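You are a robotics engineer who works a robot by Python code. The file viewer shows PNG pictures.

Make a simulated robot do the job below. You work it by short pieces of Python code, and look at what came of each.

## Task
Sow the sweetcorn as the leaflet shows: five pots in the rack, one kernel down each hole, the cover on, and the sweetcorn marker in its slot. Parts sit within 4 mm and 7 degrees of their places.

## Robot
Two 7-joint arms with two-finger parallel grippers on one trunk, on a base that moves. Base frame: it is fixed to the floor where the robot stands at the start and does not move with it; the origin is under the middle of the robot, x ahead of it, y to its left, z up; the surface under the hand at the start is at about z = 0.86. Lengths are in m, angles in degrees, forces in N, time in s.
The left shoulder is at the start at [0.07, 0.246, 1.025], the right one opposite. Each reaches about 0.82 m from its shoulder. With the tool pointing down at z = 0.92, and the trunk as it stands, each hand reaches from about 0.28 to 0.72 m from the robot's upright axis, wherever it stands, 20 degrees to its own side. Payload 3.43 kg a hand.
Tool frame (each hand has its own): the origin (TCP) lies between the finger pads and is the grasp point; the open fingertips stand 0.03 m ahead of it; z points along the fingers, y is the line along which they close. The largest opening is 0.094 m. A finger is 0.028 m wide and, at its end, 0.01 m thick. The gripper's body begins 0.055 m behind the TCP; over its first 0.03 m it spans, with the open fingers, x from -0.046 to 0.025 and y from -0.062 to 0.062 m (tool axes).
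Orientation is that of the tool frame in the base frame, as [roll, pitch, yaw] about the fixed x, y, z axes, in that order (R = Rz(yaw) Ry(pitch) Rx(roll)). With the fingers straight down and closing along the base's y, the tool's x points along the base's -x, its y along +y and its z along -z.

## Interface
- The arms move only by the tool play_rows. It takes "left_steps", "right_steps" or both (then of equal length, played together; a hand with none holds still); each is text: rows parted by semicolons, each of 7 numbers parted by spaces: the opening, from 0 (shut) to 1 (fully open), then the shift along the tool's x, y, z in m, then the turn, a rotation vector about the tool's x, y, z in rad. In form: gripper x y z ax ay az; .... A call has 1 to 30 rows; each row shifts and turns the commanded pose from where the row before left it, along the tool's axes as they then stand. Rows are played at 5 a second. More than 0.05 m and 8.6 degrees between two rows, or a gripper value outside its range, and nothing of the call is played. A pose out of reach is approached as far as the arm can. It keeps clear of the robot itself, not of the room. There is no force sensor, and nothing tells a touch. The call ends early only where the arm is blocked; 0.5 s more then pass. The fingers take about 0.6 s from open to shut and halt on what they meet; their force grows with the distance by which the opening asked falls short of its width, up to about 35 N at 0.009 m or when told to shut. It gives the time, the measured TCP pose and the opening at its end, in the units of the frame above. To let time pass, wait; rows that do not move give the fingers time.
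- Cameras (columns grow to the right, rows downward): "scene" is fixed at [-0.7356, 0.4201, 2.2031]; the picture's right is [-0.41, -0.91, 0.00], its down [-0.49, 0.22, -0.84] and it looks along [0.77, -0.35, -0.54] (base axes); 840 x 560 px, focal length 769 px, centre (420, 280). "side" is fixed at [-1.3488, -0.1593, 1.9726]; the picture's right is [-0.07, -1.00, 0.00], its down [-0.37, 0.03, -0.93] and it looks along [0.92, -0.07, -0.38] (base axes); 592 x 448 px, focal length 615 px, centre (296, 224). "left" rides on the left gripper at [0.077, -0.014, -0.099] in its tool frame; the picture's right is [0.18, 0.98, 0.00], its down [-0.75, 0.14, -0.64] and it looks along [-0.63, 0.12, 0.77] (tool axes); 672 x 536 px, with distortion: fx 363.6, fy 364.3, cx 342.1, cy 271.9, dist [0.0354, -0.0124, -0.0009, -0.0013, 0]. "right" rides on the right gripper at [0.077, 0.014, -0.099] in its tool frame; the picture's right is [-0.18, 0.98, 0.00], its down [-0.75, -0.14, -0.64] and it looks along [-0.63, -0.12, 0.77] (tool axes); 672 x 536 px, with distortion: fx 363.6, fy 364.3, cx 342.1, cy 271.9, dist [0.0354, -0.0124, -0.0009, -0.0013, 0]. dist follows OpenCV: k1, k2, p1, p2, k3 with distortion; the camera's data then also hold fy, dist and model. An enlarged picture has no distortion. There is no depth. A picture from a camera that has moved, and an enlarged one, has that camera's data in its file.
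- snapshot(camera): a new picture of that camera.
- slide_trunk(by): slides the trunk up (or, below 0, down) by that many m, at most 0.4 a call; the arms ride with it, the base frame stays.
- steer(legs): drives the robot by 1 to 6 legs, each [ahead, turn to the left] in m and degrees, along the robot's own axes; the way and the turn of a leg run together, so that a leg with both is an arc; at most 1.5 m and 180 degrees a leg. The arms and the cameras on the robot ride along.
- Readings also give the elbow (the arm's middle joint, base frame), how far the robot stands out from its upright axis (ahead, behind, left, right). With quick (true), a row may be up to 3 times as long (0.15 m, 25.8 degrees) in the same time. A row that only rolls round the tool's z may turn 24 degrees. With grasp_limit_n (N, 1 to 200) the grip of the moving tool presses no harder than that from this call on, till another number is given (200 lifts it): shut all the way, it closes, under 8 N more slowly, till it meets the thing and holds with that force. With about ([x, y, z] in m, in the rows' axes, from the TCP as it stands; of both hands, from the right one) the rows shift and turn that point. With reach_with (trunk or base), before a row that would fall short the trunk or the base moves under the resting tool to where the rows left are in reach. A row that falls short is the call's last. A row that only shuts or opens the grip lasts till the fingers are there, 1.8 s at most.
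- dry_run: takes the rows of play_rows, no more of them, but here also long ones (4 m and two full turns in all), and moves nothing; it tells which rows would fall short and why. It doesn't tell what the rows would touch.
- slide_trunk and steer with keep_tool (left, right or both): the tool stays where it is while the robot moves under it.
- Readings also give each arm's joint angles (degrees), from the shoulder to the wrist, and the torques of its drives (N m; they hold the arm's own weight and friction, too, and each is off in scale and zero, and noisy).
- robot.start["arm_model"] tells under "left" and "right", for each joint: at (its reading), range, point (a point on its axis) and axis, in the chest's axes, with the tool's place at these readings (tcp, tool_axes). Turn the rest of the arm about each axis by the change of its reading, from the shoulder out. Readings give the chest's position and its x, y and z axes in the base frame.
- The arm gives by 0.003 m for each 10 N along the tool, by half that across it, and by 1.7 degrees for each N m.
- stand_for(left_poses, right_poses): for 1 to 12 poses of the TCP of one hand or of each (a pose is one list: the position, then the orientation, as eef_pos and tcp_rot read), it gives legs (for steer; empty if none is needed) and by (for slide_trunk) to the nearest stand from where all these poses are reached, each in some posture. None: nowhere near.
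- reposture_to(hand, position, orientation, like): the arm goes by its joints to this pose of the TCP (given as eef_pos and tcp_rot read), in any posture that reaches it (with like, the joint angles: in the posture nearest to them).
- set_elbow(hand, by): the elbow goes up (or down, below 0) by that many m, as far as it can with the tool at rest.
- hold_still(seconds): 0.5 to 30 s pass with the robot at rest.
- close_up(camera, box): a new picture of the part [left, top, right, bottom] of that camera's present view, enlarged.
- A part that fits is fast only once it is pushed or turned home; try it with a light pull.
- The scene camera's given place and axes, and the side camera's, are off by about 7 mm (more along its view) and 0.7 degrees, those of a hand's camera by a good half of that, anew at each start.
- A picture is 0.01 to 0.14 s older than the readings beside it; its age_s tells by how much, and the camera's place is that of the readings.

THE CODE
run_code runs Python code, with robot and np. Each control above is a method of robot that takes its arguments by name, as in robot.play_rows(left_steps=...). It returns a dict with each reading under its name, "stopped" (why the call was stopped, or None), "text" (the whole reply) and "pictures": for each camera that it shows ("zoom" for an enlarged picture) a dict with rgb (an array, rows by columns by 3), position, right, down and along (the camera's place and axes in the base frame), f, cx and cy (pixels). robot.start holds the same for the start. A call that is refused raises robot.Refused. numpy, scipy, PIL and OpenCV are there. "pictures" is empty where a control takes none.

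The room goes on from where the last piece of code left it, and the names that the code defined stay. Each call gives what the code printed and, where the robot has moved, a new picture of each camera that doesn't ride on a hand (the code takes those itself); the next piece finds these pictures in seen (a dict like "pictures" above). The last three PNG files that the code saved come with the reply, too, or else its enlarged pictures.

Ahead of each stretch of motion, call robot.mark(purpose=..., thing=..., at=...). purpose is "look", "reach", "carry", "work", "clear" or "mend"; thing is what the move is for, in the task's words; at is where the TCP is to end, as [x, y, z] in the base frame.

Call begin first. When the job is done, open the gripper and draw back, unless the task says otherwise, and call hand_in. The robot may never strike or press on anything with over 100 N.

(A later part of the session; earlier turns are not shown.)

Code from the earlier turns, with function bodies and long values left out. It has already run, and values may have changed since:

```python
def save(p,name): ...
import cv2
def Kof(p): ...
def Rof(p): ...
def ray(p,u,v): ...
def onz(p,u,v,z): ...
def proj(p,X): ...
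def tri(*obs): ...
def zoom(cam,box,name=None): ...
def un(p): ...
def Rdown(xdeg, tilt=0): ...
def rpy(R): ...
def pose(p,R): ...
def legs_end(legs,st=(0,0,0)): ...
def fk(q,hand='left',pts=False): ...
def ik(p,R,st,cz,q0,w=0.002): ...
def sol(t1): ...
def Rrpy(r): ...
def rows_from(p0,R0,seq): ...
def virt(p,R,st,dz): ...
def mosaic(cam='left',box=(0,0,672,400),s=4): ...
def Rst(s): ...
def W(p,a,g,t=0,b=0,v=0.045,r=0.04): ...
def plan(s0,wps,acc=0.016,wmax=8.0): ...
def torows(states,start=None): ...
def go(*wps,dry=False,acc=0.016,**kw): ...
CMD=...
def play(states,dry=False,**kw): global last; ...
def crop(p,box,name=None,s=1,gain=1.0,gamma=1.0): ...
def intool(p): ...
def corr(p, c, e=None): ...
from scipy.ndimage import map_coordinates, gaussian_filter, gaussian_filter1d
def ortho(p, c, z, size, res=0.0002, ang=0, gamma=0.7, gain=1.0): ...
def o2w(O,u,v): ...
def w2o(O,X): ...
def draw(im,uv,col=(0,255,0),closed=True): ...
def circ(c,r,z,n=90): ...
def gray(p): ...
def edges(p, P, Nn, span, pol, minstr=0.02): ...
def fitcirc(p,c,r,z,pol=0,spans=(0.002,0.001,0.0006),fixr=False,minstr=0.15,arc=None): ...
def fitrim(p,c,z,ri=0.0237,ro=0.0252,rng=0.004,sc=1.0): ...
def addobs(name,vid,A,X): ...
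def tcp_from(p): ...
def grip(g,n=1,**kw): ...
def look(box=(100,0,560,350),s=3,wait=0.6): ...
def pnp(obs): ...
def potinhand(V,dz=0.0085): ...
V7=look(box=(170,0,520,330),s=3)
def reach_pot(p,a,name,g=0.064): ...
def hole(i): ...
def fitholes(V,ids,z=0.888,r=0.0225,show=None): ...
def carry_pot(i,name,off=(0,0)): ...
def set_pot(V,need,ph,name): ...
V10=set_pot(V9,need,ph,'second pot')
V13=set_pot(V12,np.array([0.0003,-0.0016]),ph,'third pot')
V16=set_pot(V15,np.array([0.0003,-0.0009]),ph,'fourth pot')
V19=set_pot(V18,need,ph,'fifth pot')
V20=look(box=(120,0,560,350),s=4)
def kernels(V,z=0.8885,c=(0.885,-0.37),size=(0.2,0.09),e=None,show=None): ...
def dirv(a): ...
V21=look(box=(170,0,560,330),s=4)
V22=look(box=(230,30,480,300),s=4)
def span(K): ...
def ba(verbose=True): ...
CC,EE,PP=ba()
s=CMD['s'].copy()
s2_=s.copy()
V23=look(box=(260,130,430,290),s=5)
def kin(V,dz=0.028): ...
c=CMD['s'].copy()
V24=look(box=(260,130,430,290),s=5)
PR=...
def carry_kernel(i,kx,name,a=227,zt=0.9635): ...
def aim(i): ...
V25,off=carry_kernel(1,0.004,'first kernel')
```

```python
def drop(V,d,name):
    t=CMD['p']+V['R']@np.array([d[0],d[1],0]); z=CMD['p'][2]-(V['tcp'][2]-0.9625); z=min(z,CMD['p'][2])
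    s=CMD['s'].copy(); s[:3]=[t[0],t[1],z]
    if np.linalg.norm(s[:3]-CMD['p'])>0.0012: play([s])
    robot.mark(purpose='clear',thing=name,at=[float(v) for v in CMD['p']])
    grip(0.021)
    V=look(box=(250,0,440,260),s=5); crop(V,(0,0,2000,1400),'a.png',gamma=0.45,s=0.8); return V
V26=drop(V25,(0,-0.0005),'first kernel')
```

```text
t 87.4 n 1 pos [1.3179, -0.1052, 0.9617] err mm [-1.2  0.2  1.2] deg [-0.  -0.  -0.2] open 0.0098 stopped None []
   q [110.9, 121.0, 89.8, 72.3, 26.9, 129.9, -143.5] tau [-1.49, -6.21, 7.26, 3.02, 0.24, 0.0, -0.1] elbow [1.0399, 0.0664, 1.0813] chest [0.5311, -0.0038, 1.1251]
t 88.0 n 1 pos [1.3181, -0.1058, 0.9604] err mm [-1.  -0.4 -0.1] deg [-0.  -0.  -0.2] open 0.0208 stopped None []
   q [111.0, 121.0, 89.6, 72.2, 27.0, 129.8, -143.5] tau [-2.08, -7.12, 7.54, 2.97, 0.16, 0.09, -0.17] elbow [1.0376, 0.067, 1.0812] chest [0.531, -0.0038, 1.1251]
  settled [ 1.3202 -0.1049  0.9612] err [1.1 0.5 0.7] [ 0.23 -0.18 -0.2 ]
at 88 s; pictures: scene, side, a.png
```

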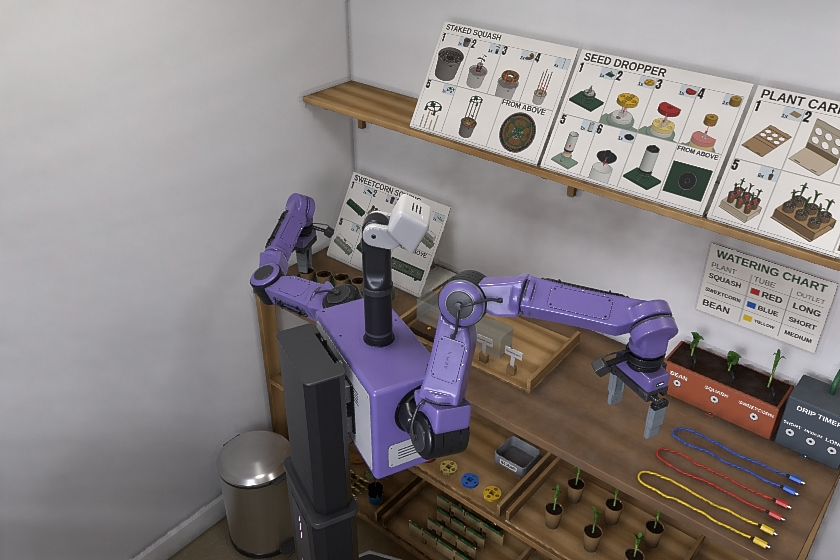

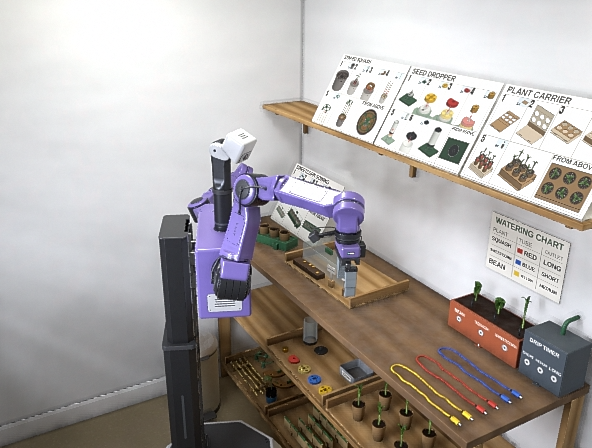

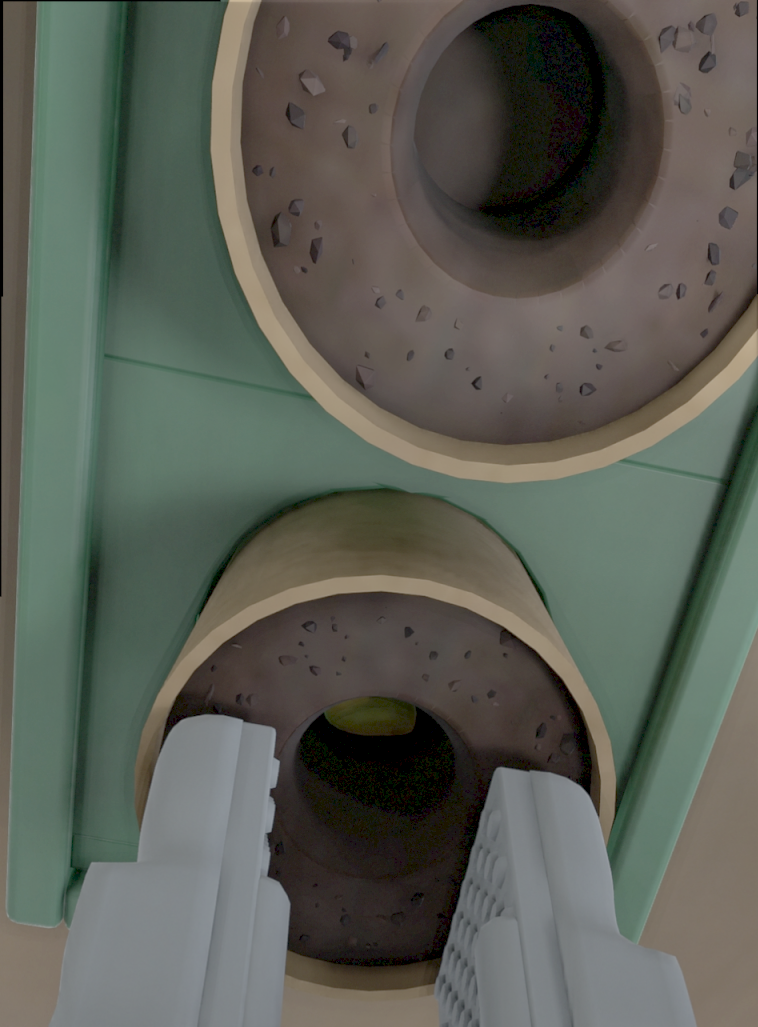

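```python
KZ=0.890
KP={2:np.array([0.9178,-0.3541]),3:np.array([0.8932,-0.3753]),4:np.array([0.8711,-0.3848]),5:np.array([0.8191,-0.3958])}
def reach_kernel(n,a,name,g=0.021,xo=0.002,yo=0.0):
    c=CMD['s'].copy(); t=KP[n]-xo*dirv(a)-yo*dirv(a-90)
    robot.mark(purpose='reach',thing=name,at=[float(t[0]),float(t[1]),0.92])
    go(W([c[0],c[1],1.0],c[3],c[6],r=0.028),W([t[0],t[1],1.0],a,g,r=0.025),W([t[0],t[1],0.9275],a,g,v=0.018))
    return see_kernel()
def see_kernel():
    V=look(box=(200,0,500,300),s=4); crop(V,(0,0,2000,1400),'a.png',gamma=0.7,s=0.8)
    K,_=kernels(V,z=KZ); out=[]
    for k in K:
        kt=V['R'].T@(k['c']-V['tcp']); out.append(kt); print(k['c'],round(k['ar']),'tool',kt,k['wd'])
    return V,min(out,key=lambda v:np.linalg.norm(v[:2]))
V27,kt=reach_kernel(2,204,'second kernel')
```

```text
t 91.9 n 17 pos [0.9188, -0.3552, 0.9293] err mm [-0.8 -1.9  1.8] deg [-0.05 -0.13 -0.1 ] open 0.0208 stopped None []
   q [133.8, 95.9, 46.4, 129.1, 49.7, 113.2, -71.1] tau [5.83, -6.36, 7.22, 1.47, 0.08, 0.01, -0.11] elbow [1.0693, -0.058, 1.1043] chest [0.5308, -0.004, 1.1245]
  settled [ 0.9201 -0.3543  0.929 ] err [ 0.5 -1.1  1.5] [ 0.05 -0.05  0.03]
[ 0.9189 -0.3535  0.89  ] 82 tool [0.0008 0.0012 0.039 ] [ 9.4  9.3  9.4  9.7 10.4 11.  11.4 11.6 11.6 11.3 11.  10.9 10.9 11.  10.9 10.6 10.2  9.8]
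[ 0.8942 -0.3748  0.89  ] 85 tool [ 0.0321 -0.0082  0.039 ] [10.6 10.2  9.7  9.5  9.7 10.3 10.8 11.2 11.6 11.7 11.7 11.4 11.  11.  11.3 11.4 11.3 11. ]
[ 0.8705 -0.3857  0.89  ] 82 tool [ 0.0582 -0.0085  0.0389] [ 9.5 10.  10.5 10.9 11.5 11.6 11.6 11.4 11.  11.1 11.2 11.2 10.9 10.7 10.3  9.9  9.5  9.4]
at 92 s; pictures: scene, side, a.png
```

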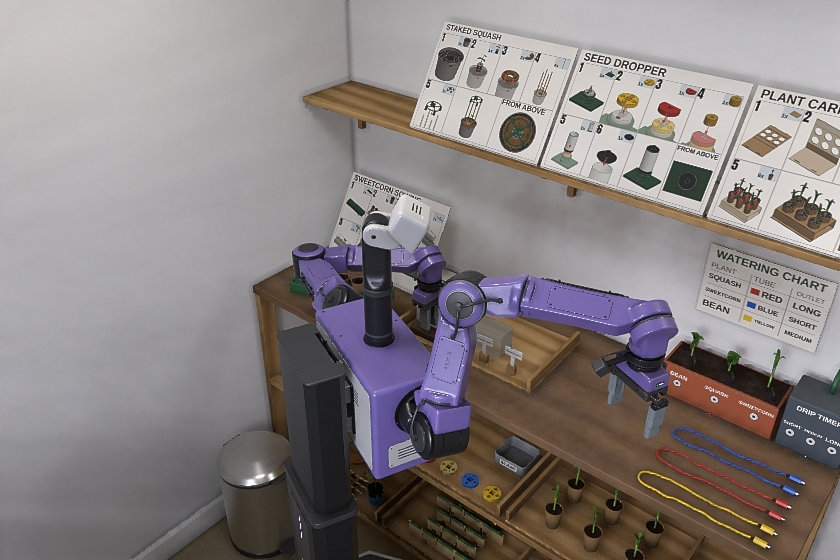

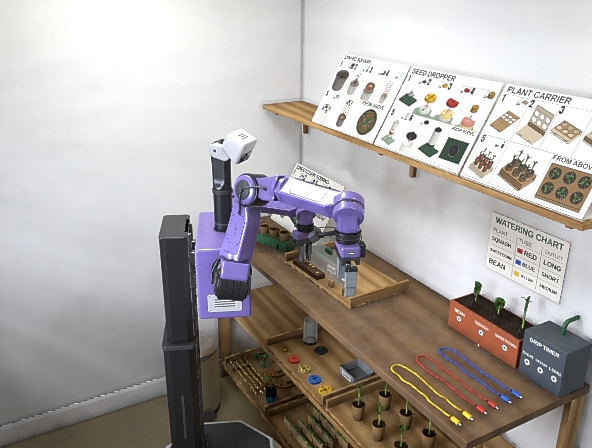

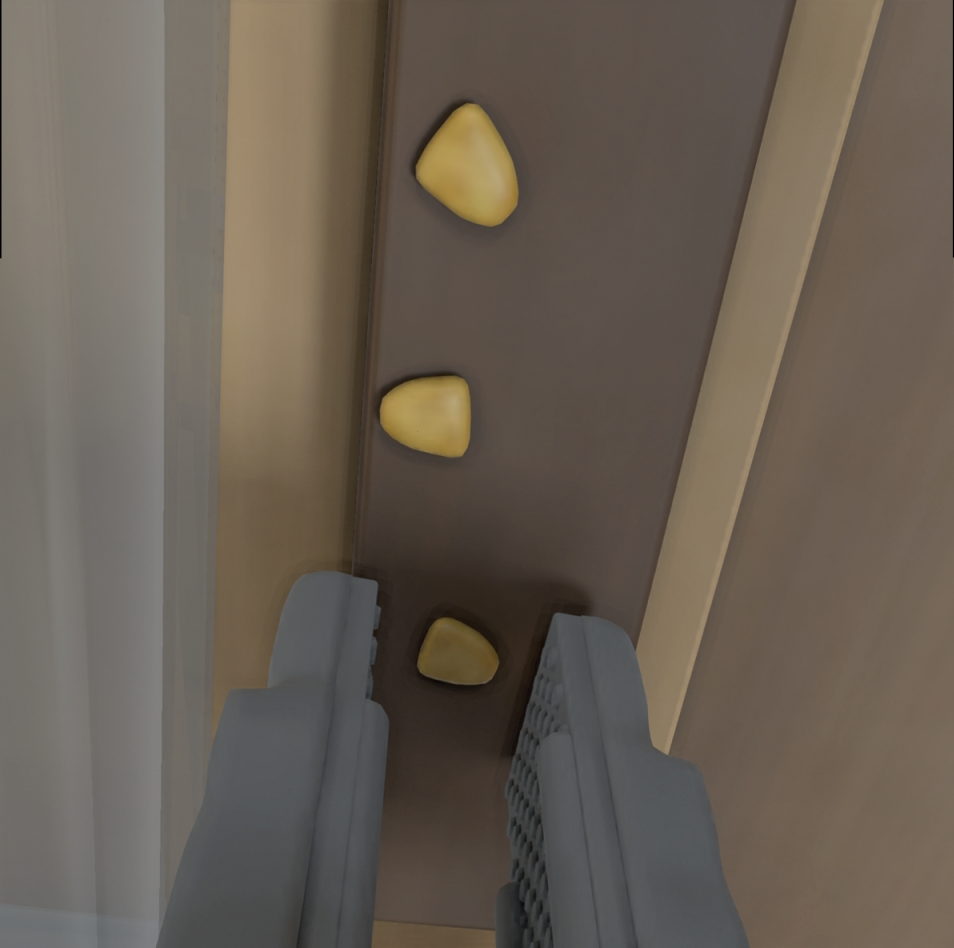

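```python
def blockw(V,z=0.888):
    A=corr(V,CC); t=V['tcp']; ex=np.r_[dirv(208.4),0]; ey=np.r_[dirv(298.4),0]; c0_=np.array([0.885,-0.37,z])
    s0=(t-c0_)@ex; ss=s0+np.linspace(0.022,0.05,40); out=[]
    for off,pol in ((0.0157,None),(-0.0237,-1)):
        P=c0_+ss[:,None]*ex+off*ey; Nn=np.tile(ey,(len(P),1))
        s=np.linspace(-0.004,0.004,161); X=P[:,None,:]+s[None,:,None]*ey; uv=proj(A,X.reshape(-1,3))
        im=A['rgb'].astype(np.float32); ch=[map_coordinates(im[...,k],[uv[:,1],uv[:,0]],order=1).reshape(len(P),-1) for k in (0,2)]
        prof=np.median(np.log(ch[0]+2)-np.log(ch[1]+2),0); d=gaussian_filter1d(prof,3,order=1)*(1 if off>0 else -1); out.append(off+s[d[5:-5].argmax()+5])
    w=out[0]-out[1]; h=A['position'][2]-z
    return w,h,out
for n,V in ((20,V20),(21,V21),(22,V22),(27,V27)):
    w,h,o=blockw(V); K,_=kernels(V,z=KZ); k23=[k['c'] for k in K if 0.885<k['c'][0]<0.925]
    d=np.linalg.norm(k23[0]-k23[1]); hk=corr(V,CC)['position'][2]-KZ
    print(n,'tcp z',V['tcp'][2].round(4),'w',round(w*1000,2),np.round(o,4),'h(40)',round(h*0.04/w,4),'d23',round(d*1000,2),'h(32.5)',round(hk*0.0325/d,4))
```

```text
20 tcp z 0.985 w 39.65 [ 0.0166 -0.0231] h(40) 0.2003 d23 32.61 h(32.5) 0.1959
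21 tcp z 0.9246 w 39.1 [ 0.015 -0.024] h(40) 0.1413 d23 32.55 h(32.5) 0.1359
22 tcp z 0.9192 w 40.05 [ 0.0161 -0.0239] h(40) 0.1325 d23 32.38 h(32.5) 0.1311
27 tcp z 0.929 w 39.75 [ 0.0169 -0.0228] h(40) 0.1433 d23 32.66 h(32.5) 0.1397
at 92 s; pictures: none, as the robot has not moved
```

```python
def pinch(V,kt,gap,dx=0.0,g=None):
    t=CMD['p']+V['R']@np.array([dx,kt[1],0]); z=CMD['p'][2]-gap+0.0006; c=CMD['s']
    st_=plan(c,[W([t[0],t[1],z],c[3],c[6] if g is None else g,v=0.006)],acc=0.006); play(st_)
    grip(0,grasp_limit_n=6)
    V=look(box=(260,130,430,290),s=5); crop(V,(0,0,2000,1400),'a.png',gamma=0.7); k=kin(V); print(k); return V,k[0]
V28,k=pinch(V27,kt,0.009)
```

```text
t 92.7 n 2 pos [0.9189, -0.353, 0.9193] err mm [-0.2 -0.8  0.2] deg [-0.14 -0.17 -0.1 ] open 0.0208 stopped None []
   q [133.3, 96.4, 45.6, 129.5, 49.2, 111.9, -70.5] tau [5.72, -6.45, 7.25, 1.67, 0.09, -0.02, -0.12] elbow [1.0699, -0.051, 1.101] chest [0.5307, -0.004, 1.1245]
t 93.9 n 1 pos [0.9189, -0.3529, 0.9189] err mm [-0.2 -0.7 -0.2] deg [-0.05 -0.13 -0.1 ] open 0.0098 stopped None []
   q [133.2, 96.4, 45.5, 129.4, 49.3, 111.8, -70.5] tau [6.22, -7.15, 7.35, 1.14, 0.16, 0.07, -0.16] elbow [1.0699, -0.051, 1.101] chest [0.5306, -0.004, 1.1245]
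  settled [ 0.9185 -0.3536  0.9199] err [-0.6 -1.5  0.8] [-0.06 -0.01 -0.05]
(array([0.0031, 0.0002, 0.028 ]), 66)
at 94 s; pictures: scene, side, a.png
```

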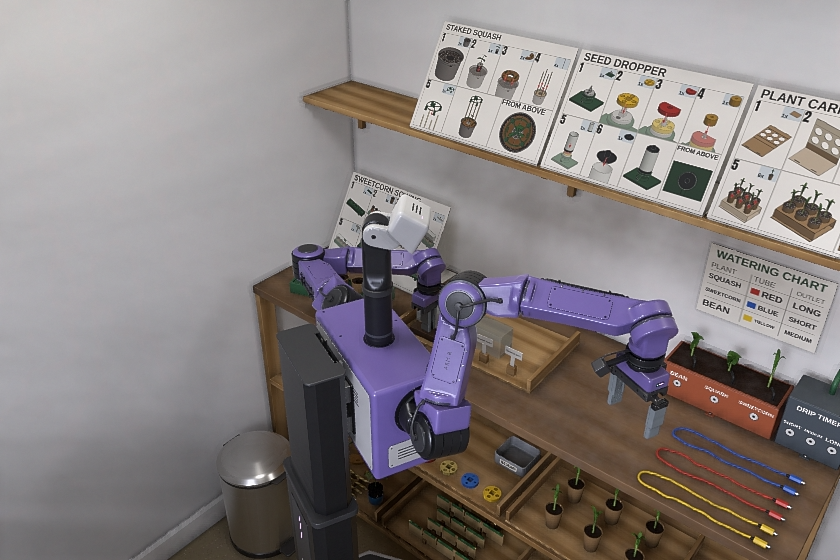

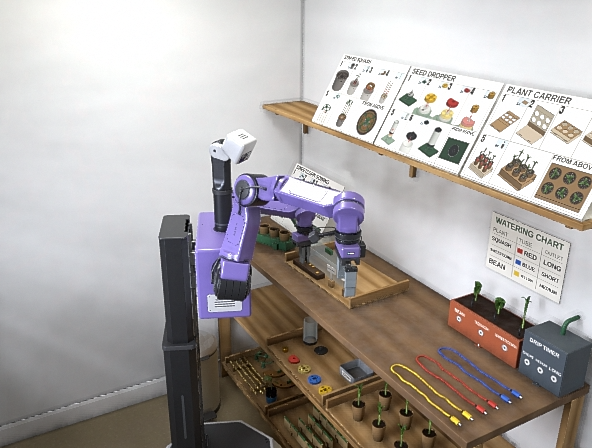

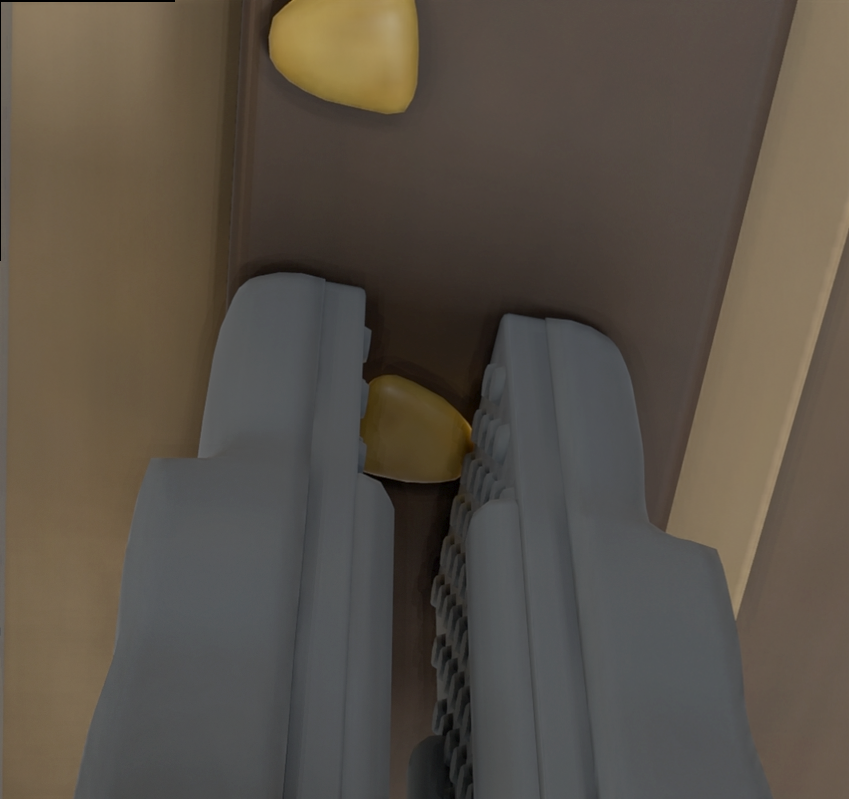

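```python
V29,off=carry_kernel(2,k[0],'second kernel',zt=0.962); print(off)
```

```text
t 97.6 n 16 pos [1.277, -0.1495, 0.9614] err mm [-0.1 -0.5 -0.6] deg [-0.49 -0.09  0.  ] open 0.0098 stopped None []
   q [115.1, 122.7, 86.5, 84.4, 24.9, 134.0, -135.6] tau [-0.57, -6.9, 7.81, 3.14, 0.21, 0.03, -0.11] elbow [1.0343, 0.0705, 1.0669] chest [0.5314, -0.0028, 1.1237]
  settled [ 1.2762 -0.1488  0.9619] err [-0.9  0.3 -0.1] [-0.27 -0.23  0.05]
kernel (array([ 0.0043, -0.0003,  0.028 ]), 31) rim (array([ 1.2733, -0.1515,  0.928 ]), 0.995, 1.4) rim in tool mm [ 3.9  0.5 33.9]
[-0.0004  0.0008  0.0059]
at 98 s; pictures: scene, side, a.png
```

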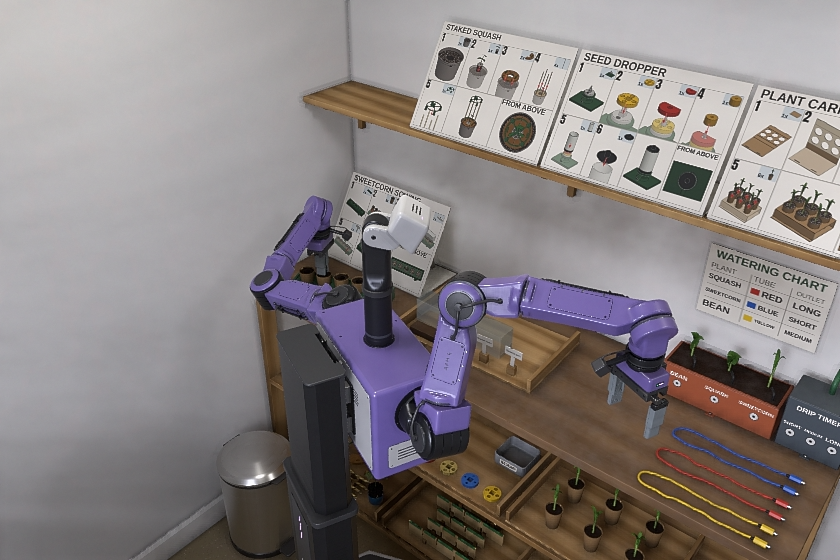

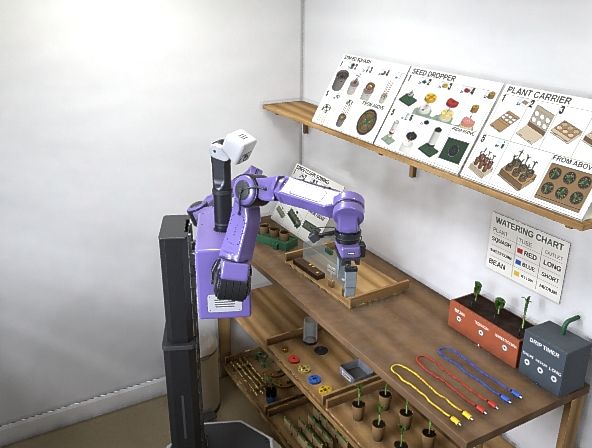

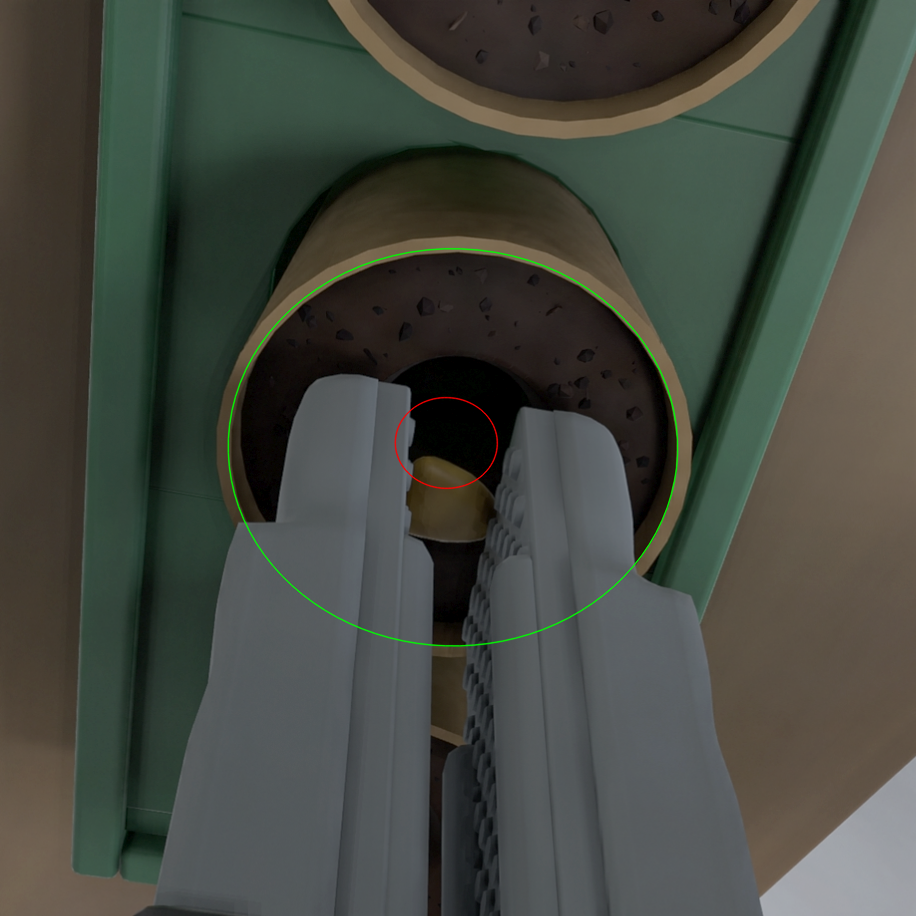

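```python
V30=drop(V29,(0,0),'second kernel')
```

```text
t 98.2 n 1 pos [1.2773, -0.1494, 0.961] err mm [ 0.2 -0.4 -1. ] deg [-0.49 -0.09  0.  ] open 0.0208 stopped None []
   q [115.1, 122.7, 86.5, 84.3, 25.0, 133.9, -135.6] tau [-0.74, -7.82, 7.8, 2.9, 0.17, 0.11, -0.14] elbow [1.0343, 0.0705, 1.0669] chest [0.5314, -0.0029, 1.1237]
  settled [ 1.2765 -0.1487  0.9616] err [-0.6  0.4 -0.4] [-0.27 -0.24  0.05]
at 98 s; pictures: scene, side, a.png
```

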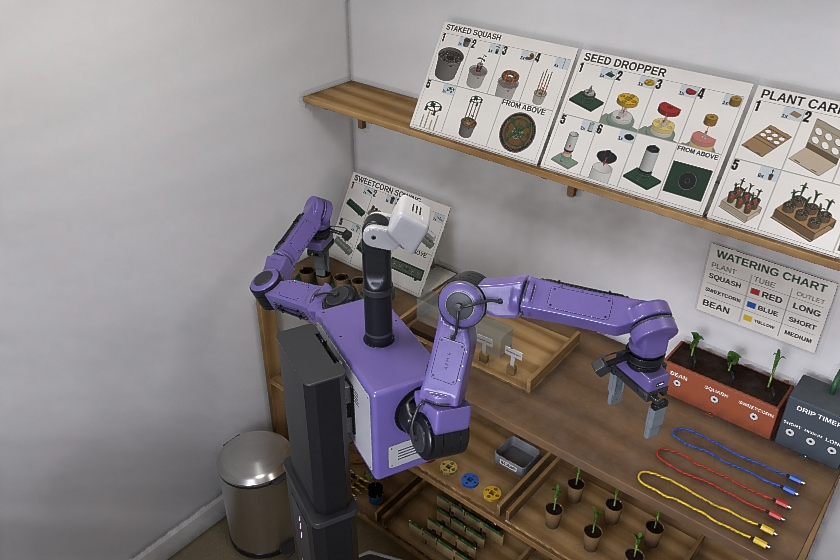

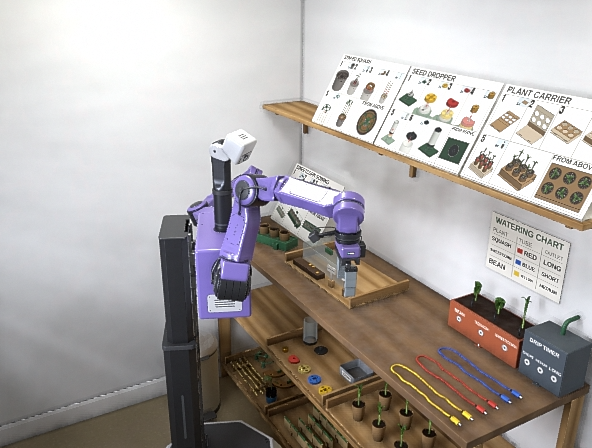

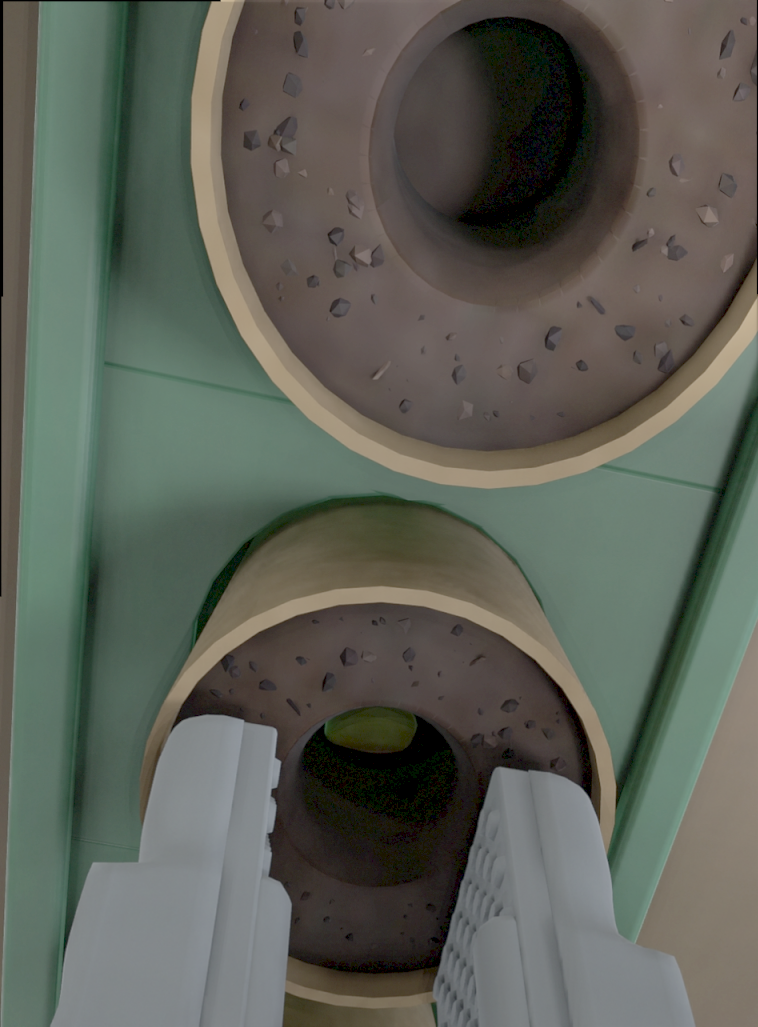

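```python
KP[3]=np.array([0.8935,-0.3751]); KP[4]=np.array([0.8706,-0.3853])
V31,kt=reach_kernel(3,206.5,'third kernel',g=0.0175,yo=-0.0018)
def gap_from(V,pair,dref):
    K,_=kernels(V,z=KZ); cs=[min(K,key=lambda k:np.linalg.norm(k['c'][:2]-KP[n]))['c'] for n in pair]
    d=np.linalg.norm(cs[0]-cs[1]); hk=corr(V,CC)['position'][2]-KZ; return d,hk*dref/d-0.1311
d34=gap_from(V27,(3,4),1)[0]*0.1397/(corr(V27,CC)['position'][2]-KZ); print(d34,gap_from(V31,(3,4),d34),V31['tcp'][2]-0.9196,blockw(V31))
```

```text
t 101.9 n 16 pos [0.8936, -0.372, 0.9275] err mm [-0.9  0.6  0. ] deg [0.09 0.04 0.1 ] open 0.0168 stopped None []
   q [131.5, 87.4, 47.0, 127.6, 56.8, 106.3, -60.3] tau [6.86, -5.76, 7.36, 0.97, 0.07, 0.01, -0.11] elbow [1.0689, -0.0878, 1.1315] chest [0.531, -0.0044, 1.1236]
  settled [ 0.8952 -0.3717  0.9278] err [0.7 0.9 0.3] [0.18 0.06 0.09]
[ 0.8941 -0.3746  0.89  ] 80 tool [ 0.0023 -0.0022  0.0378] [10.3  9.9  9.6  9.4  9.7 10.2 10.7 11.2 11.5 11.5 11.4 11.  10.6 10.4 10.4 10.4 10.3 10.5]
[ 0.8706 -0.3854  0.89  ] 83 tool [ 0.0281 -0.0014  0.0378] [ 9.5 10.1 10.5 11.  11.6 11.8 11.7 11.4 11.2 11.2 11.3 11.2 10.9 10.6 10.1  9.7  9.4  9.4]
0.025988429473738958 (np.float64(0.02583024154572691), np.float64(0.008978760437774402)) 0.008173601753479587 (np.float64(0.03985), np.float64(0.1412261206545763), [np.float64(0.016849999999999997), np.float64(-0.023)])
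at 102 s; pictures: scene, side, a.png
```

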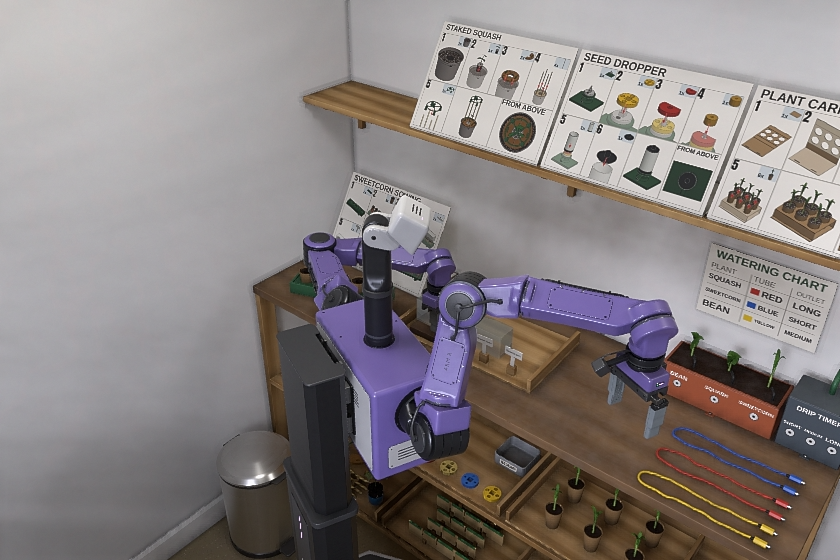

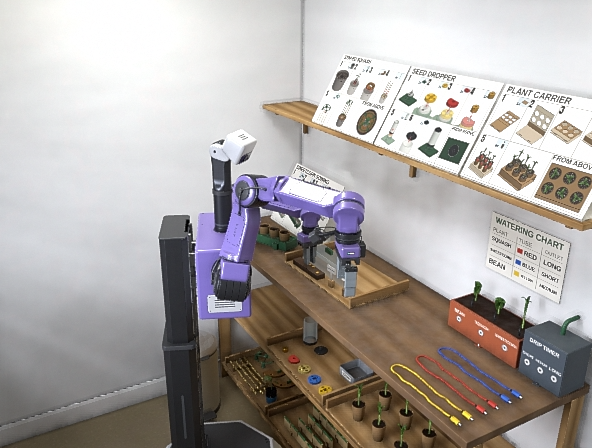

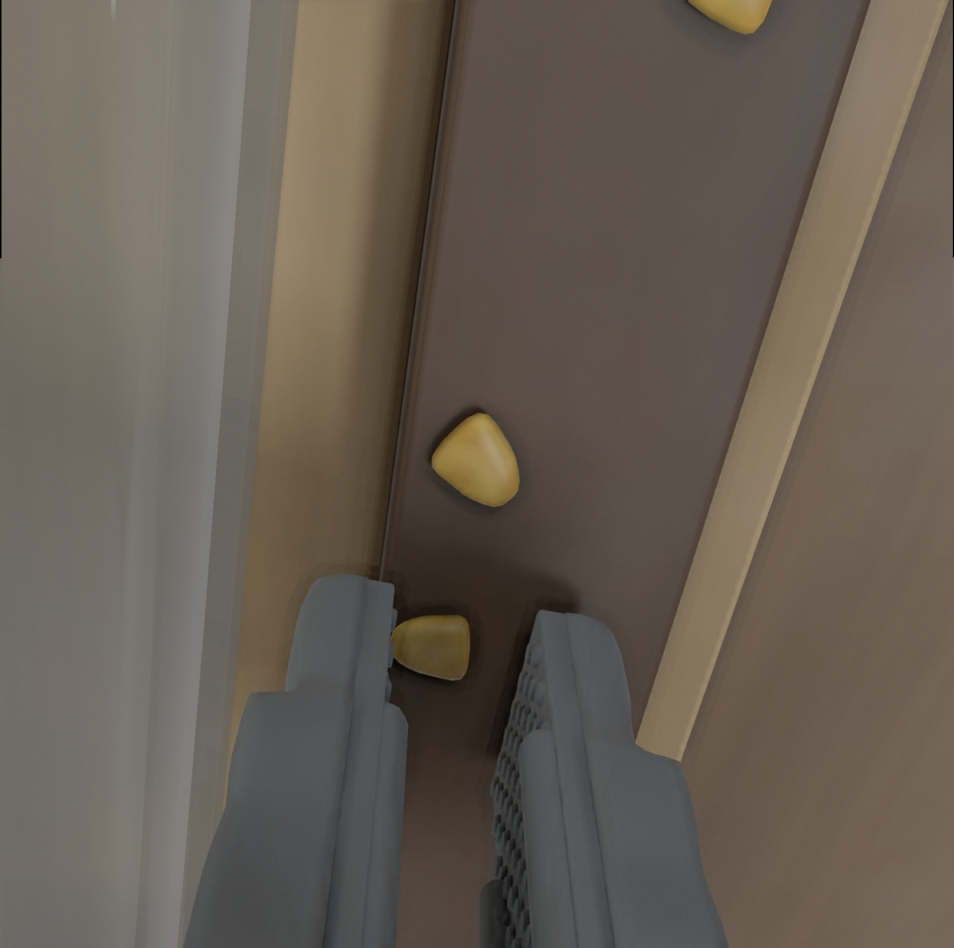

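```python
V32,k=pinch(V31,np.array([0,-0.0024,0]),0.0086)
```

```text
t 102.7 n 2 pos [0.8937, -0.3747, 0.9199] err mm [-1.9  0.   0.4] deg [0.09 0.04 0.1 ] open 0.0166 stopped None []
   q [130.6, 86.8, 46.3, 127.1, 57.1, 104.3, -59.5] tau [6.71, -6.49, 7.15, 0.23, 0.14, -0.03, -0.16] elbow [1.0727, -0.0861, 1.1332] chest [0.5308, -0.0042, 1.1236]
t 103.7 n 1 pos [0.8935, -0.3744, 0.9198] err mm [-2.1  0.3  0.3] deg [0.  0.  0.1] open 0.0099 stopped None []
   q [130.6, 86.8, 46.3, 127.1, 57.0, 104.3, -59.4] tau [6.86, -5.48, 6.82, 0.77, 0.06, -0.02, -0.16] elbow [1.0727, -0.0861, 1.1332] chest [0.5306, -0.0039, 1.1236]
  settled [ 0.8952 -0.3741  0.92  ] err [-0.4  0.7  0.5] [ 0.09 -0.05  0.17]
(array([ 0.008, -0.   ,  0.028]), 72)
at 104 s; pictures: scene, side, a.png
```

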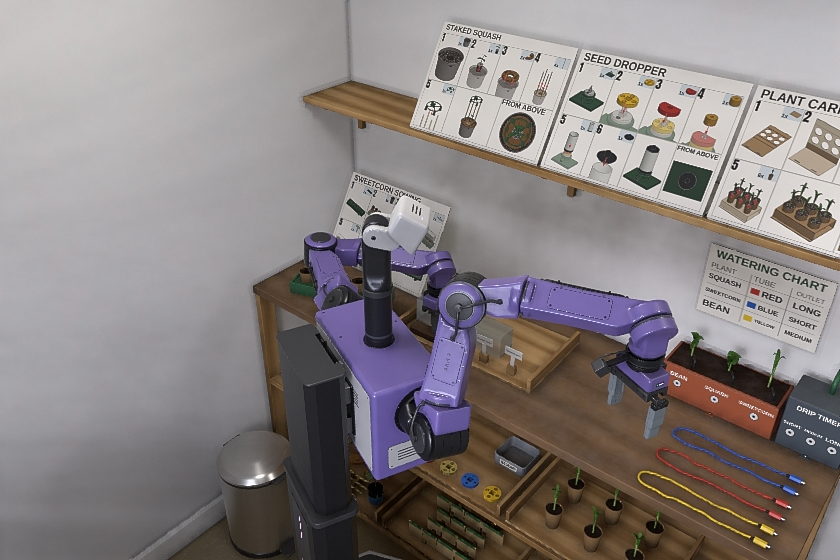

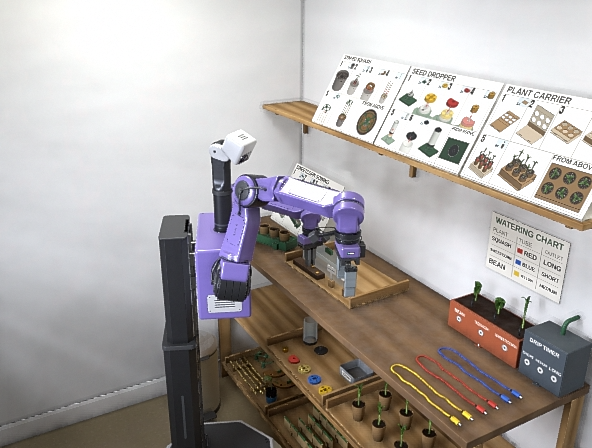

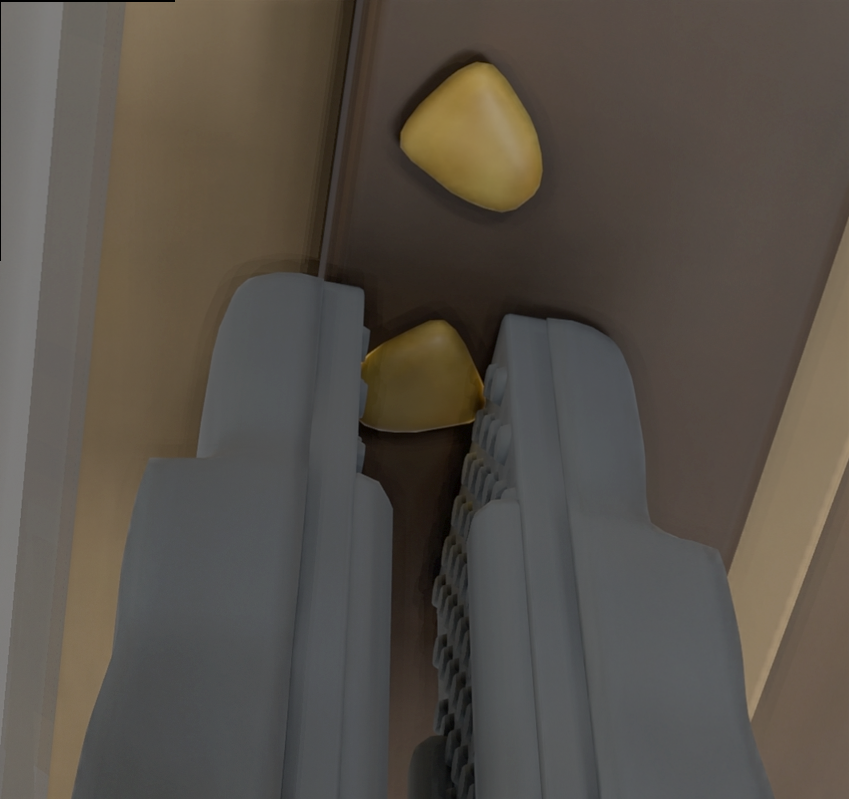

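```python
robot.mark(purpose='carry',thing='third kernel',at=[float(PR[3][0]),float(PR[3][1]),0.962])
c=CMD['s'].copy(); t=c[:2]+0.002*dirv(116.5); go(W([t[0],t[1],0.94],c[3],0,v=0.015),acc=0.012)
V33=look(box=(260,130,430,290),s=5); crop(V33,(0,0,2000,1400),'a.png',gamma=0.7); print(kin(V33))
```

```text
t 104.9 n 3 pos [0.8935, -0.3724, 0.9404] err mm [-1.2  0.6  0.4] deg [0.09 0.04 0.1 ] open 0.01 stopped None []
   q [132.9, 87.3, 47.8, 127.5, 57.1, 108.7, -61.5] tau [7.91, -6.86, 7.77, 0.54, 0.18, 0.16, -0.18] elbow [1.074, -0.0882, 1.1337] chest [0.5309, -0.0044, 1.1236]
  settled [ 0.8954 -0.3712  0.9403] err [0.7 1.8 0.3] [ 0.13 -0.1   0.13]
(array([0.0086, 0.0001, 0.028 ]), 58)
at 105 s; pictures: scene, side, a.png
```

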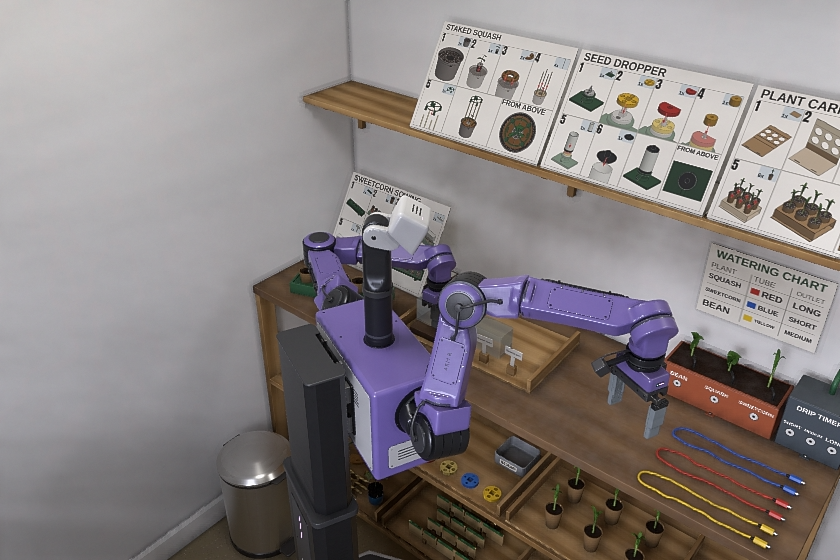

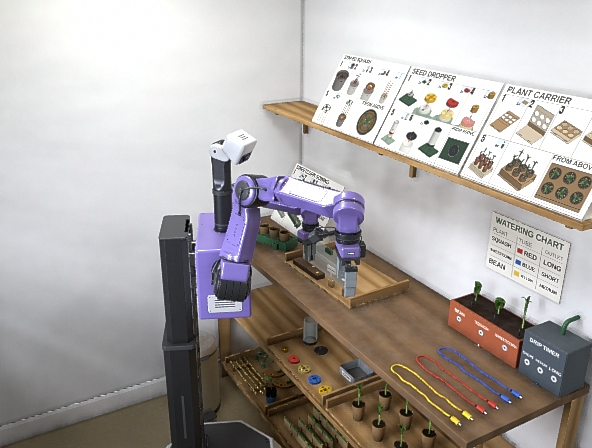

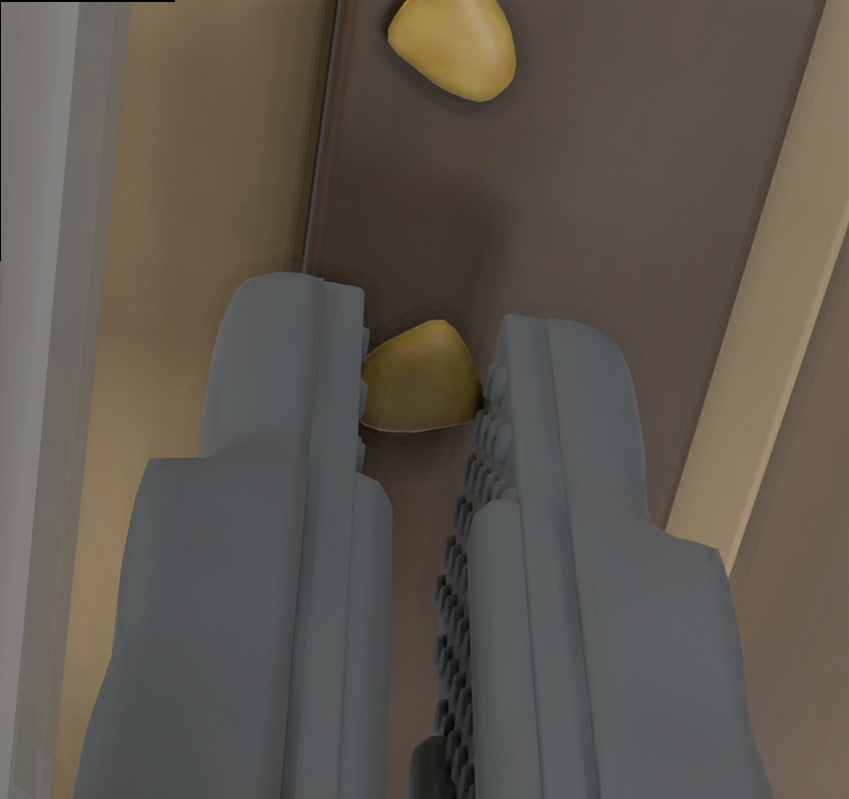

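```python
V34,off=carry_kernel(3,0.008,'third kernel',zt=0.962); print(off)
```

```text
t 108.2 n 14 pos [1.2388, -0.1895, 0.9618] err mm [-1.3  0.1 -0.2] deg [-0.28 -0.01 -0.2 ] open 0.01 stopped None []
   q [121.0, 122.5, 81.0, 92.3, 21.8, 137.4, -129.5] tau [0.52, -7.93, 7.65, 2.88, 0.2, 0.01, -0.17] elbow [1.0316, 0.0637, 1.0552] chest [0.5311, -0.0032, 1.1274]
  settled [ 1.2408 -0.1898  0.9604] err [ 0.7 -0.2 -1.6] [-0.22 -0.12 -0.24]
kernel (array([ 0.009 , -0.0003,  0.028 ]), 47) rim (array([ 1.2344, -0.1969,  0.928 ]), 0.995, 1.48) rim in tool mm [ 9.4 -0.1 32.4]
[0.0004 0.0002 0.0044]
at 108 s; pictures: scene, side, a.png
```

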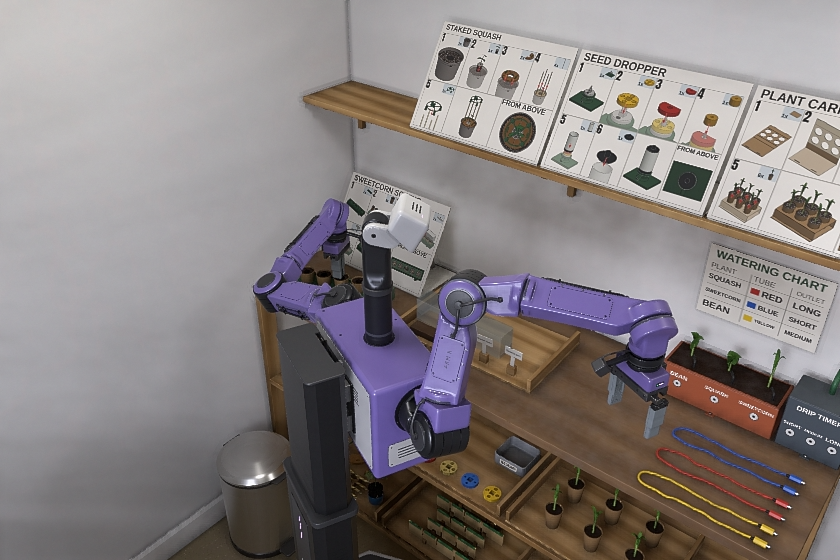

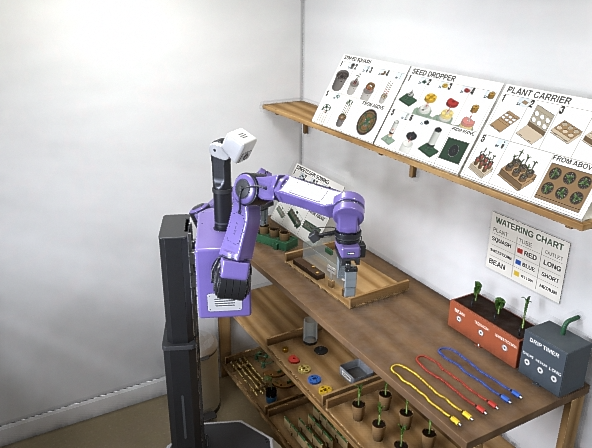

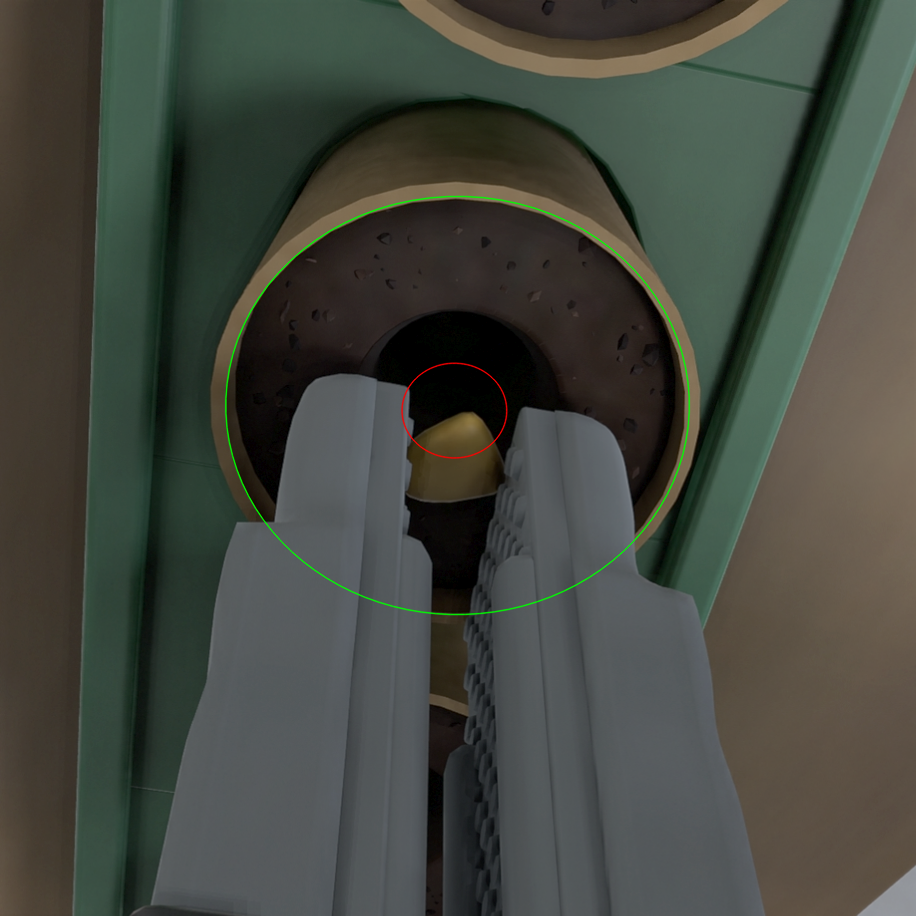

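```python
def drop(name,g=0.021):
    robot.mark(purpose='clear',thing=name,at=[float(v) for v in CMD['p']])
    grip(g)
    V=look(box=(250,0,440,260),s=5); crop(V,(0,0,2000,1400),'a.png',gamma=0.45,s=0.8); return V
V35=drop('third kernel',0.0175)
A=corr(V31,CC); q=crop(A,(0,0,2000,1400),s=0.8)
cwl=[onz(q,297,2,0.8668),onz(q,245,600,0.8668)]; print(cwl, [(np.r_[0.8706,-0.3854]-p[:2])@dirv(115.6) for p in cwl],[(np.r_[0.8941,-0.3746]-p[:2])@dirv(115.6) for p in cwl])
```

```text
t 108.8 n 1 pos [1.2391, -0.1894, 0.9614] err mm [-1.   0.2 -0.6] deg [-0.28 -0.01 -0.2 ] open 0.0177 stopped None []
   q [121.1, 122.5, 80.9, 92.3, 21.8, 137.3, -129.5] tau [0.41, -8.9, 7.82, 2.84, 0.17, 0.09, -0.15] elbow [1.0316, 0.0637, 1.0552] chest [0.531, -0.0032, 1.1274]
  settled [ 1.2409 -0.1897  0.9601] err [ 0.9 -0.  -1.9] [-0.22 -0.12 -0.23]
[array([ 0.8485, -0.4284,  0.8668]), array([ 0.9163, -0.3947,  0.8668])] [np.float64(0.029231704243855034), np.float64(0.02810715853903215)] [np.float64(0.028817480432183736), np.float64(0.027692934727360848)]
at 109 s; pictures: scene, side, a.png
```

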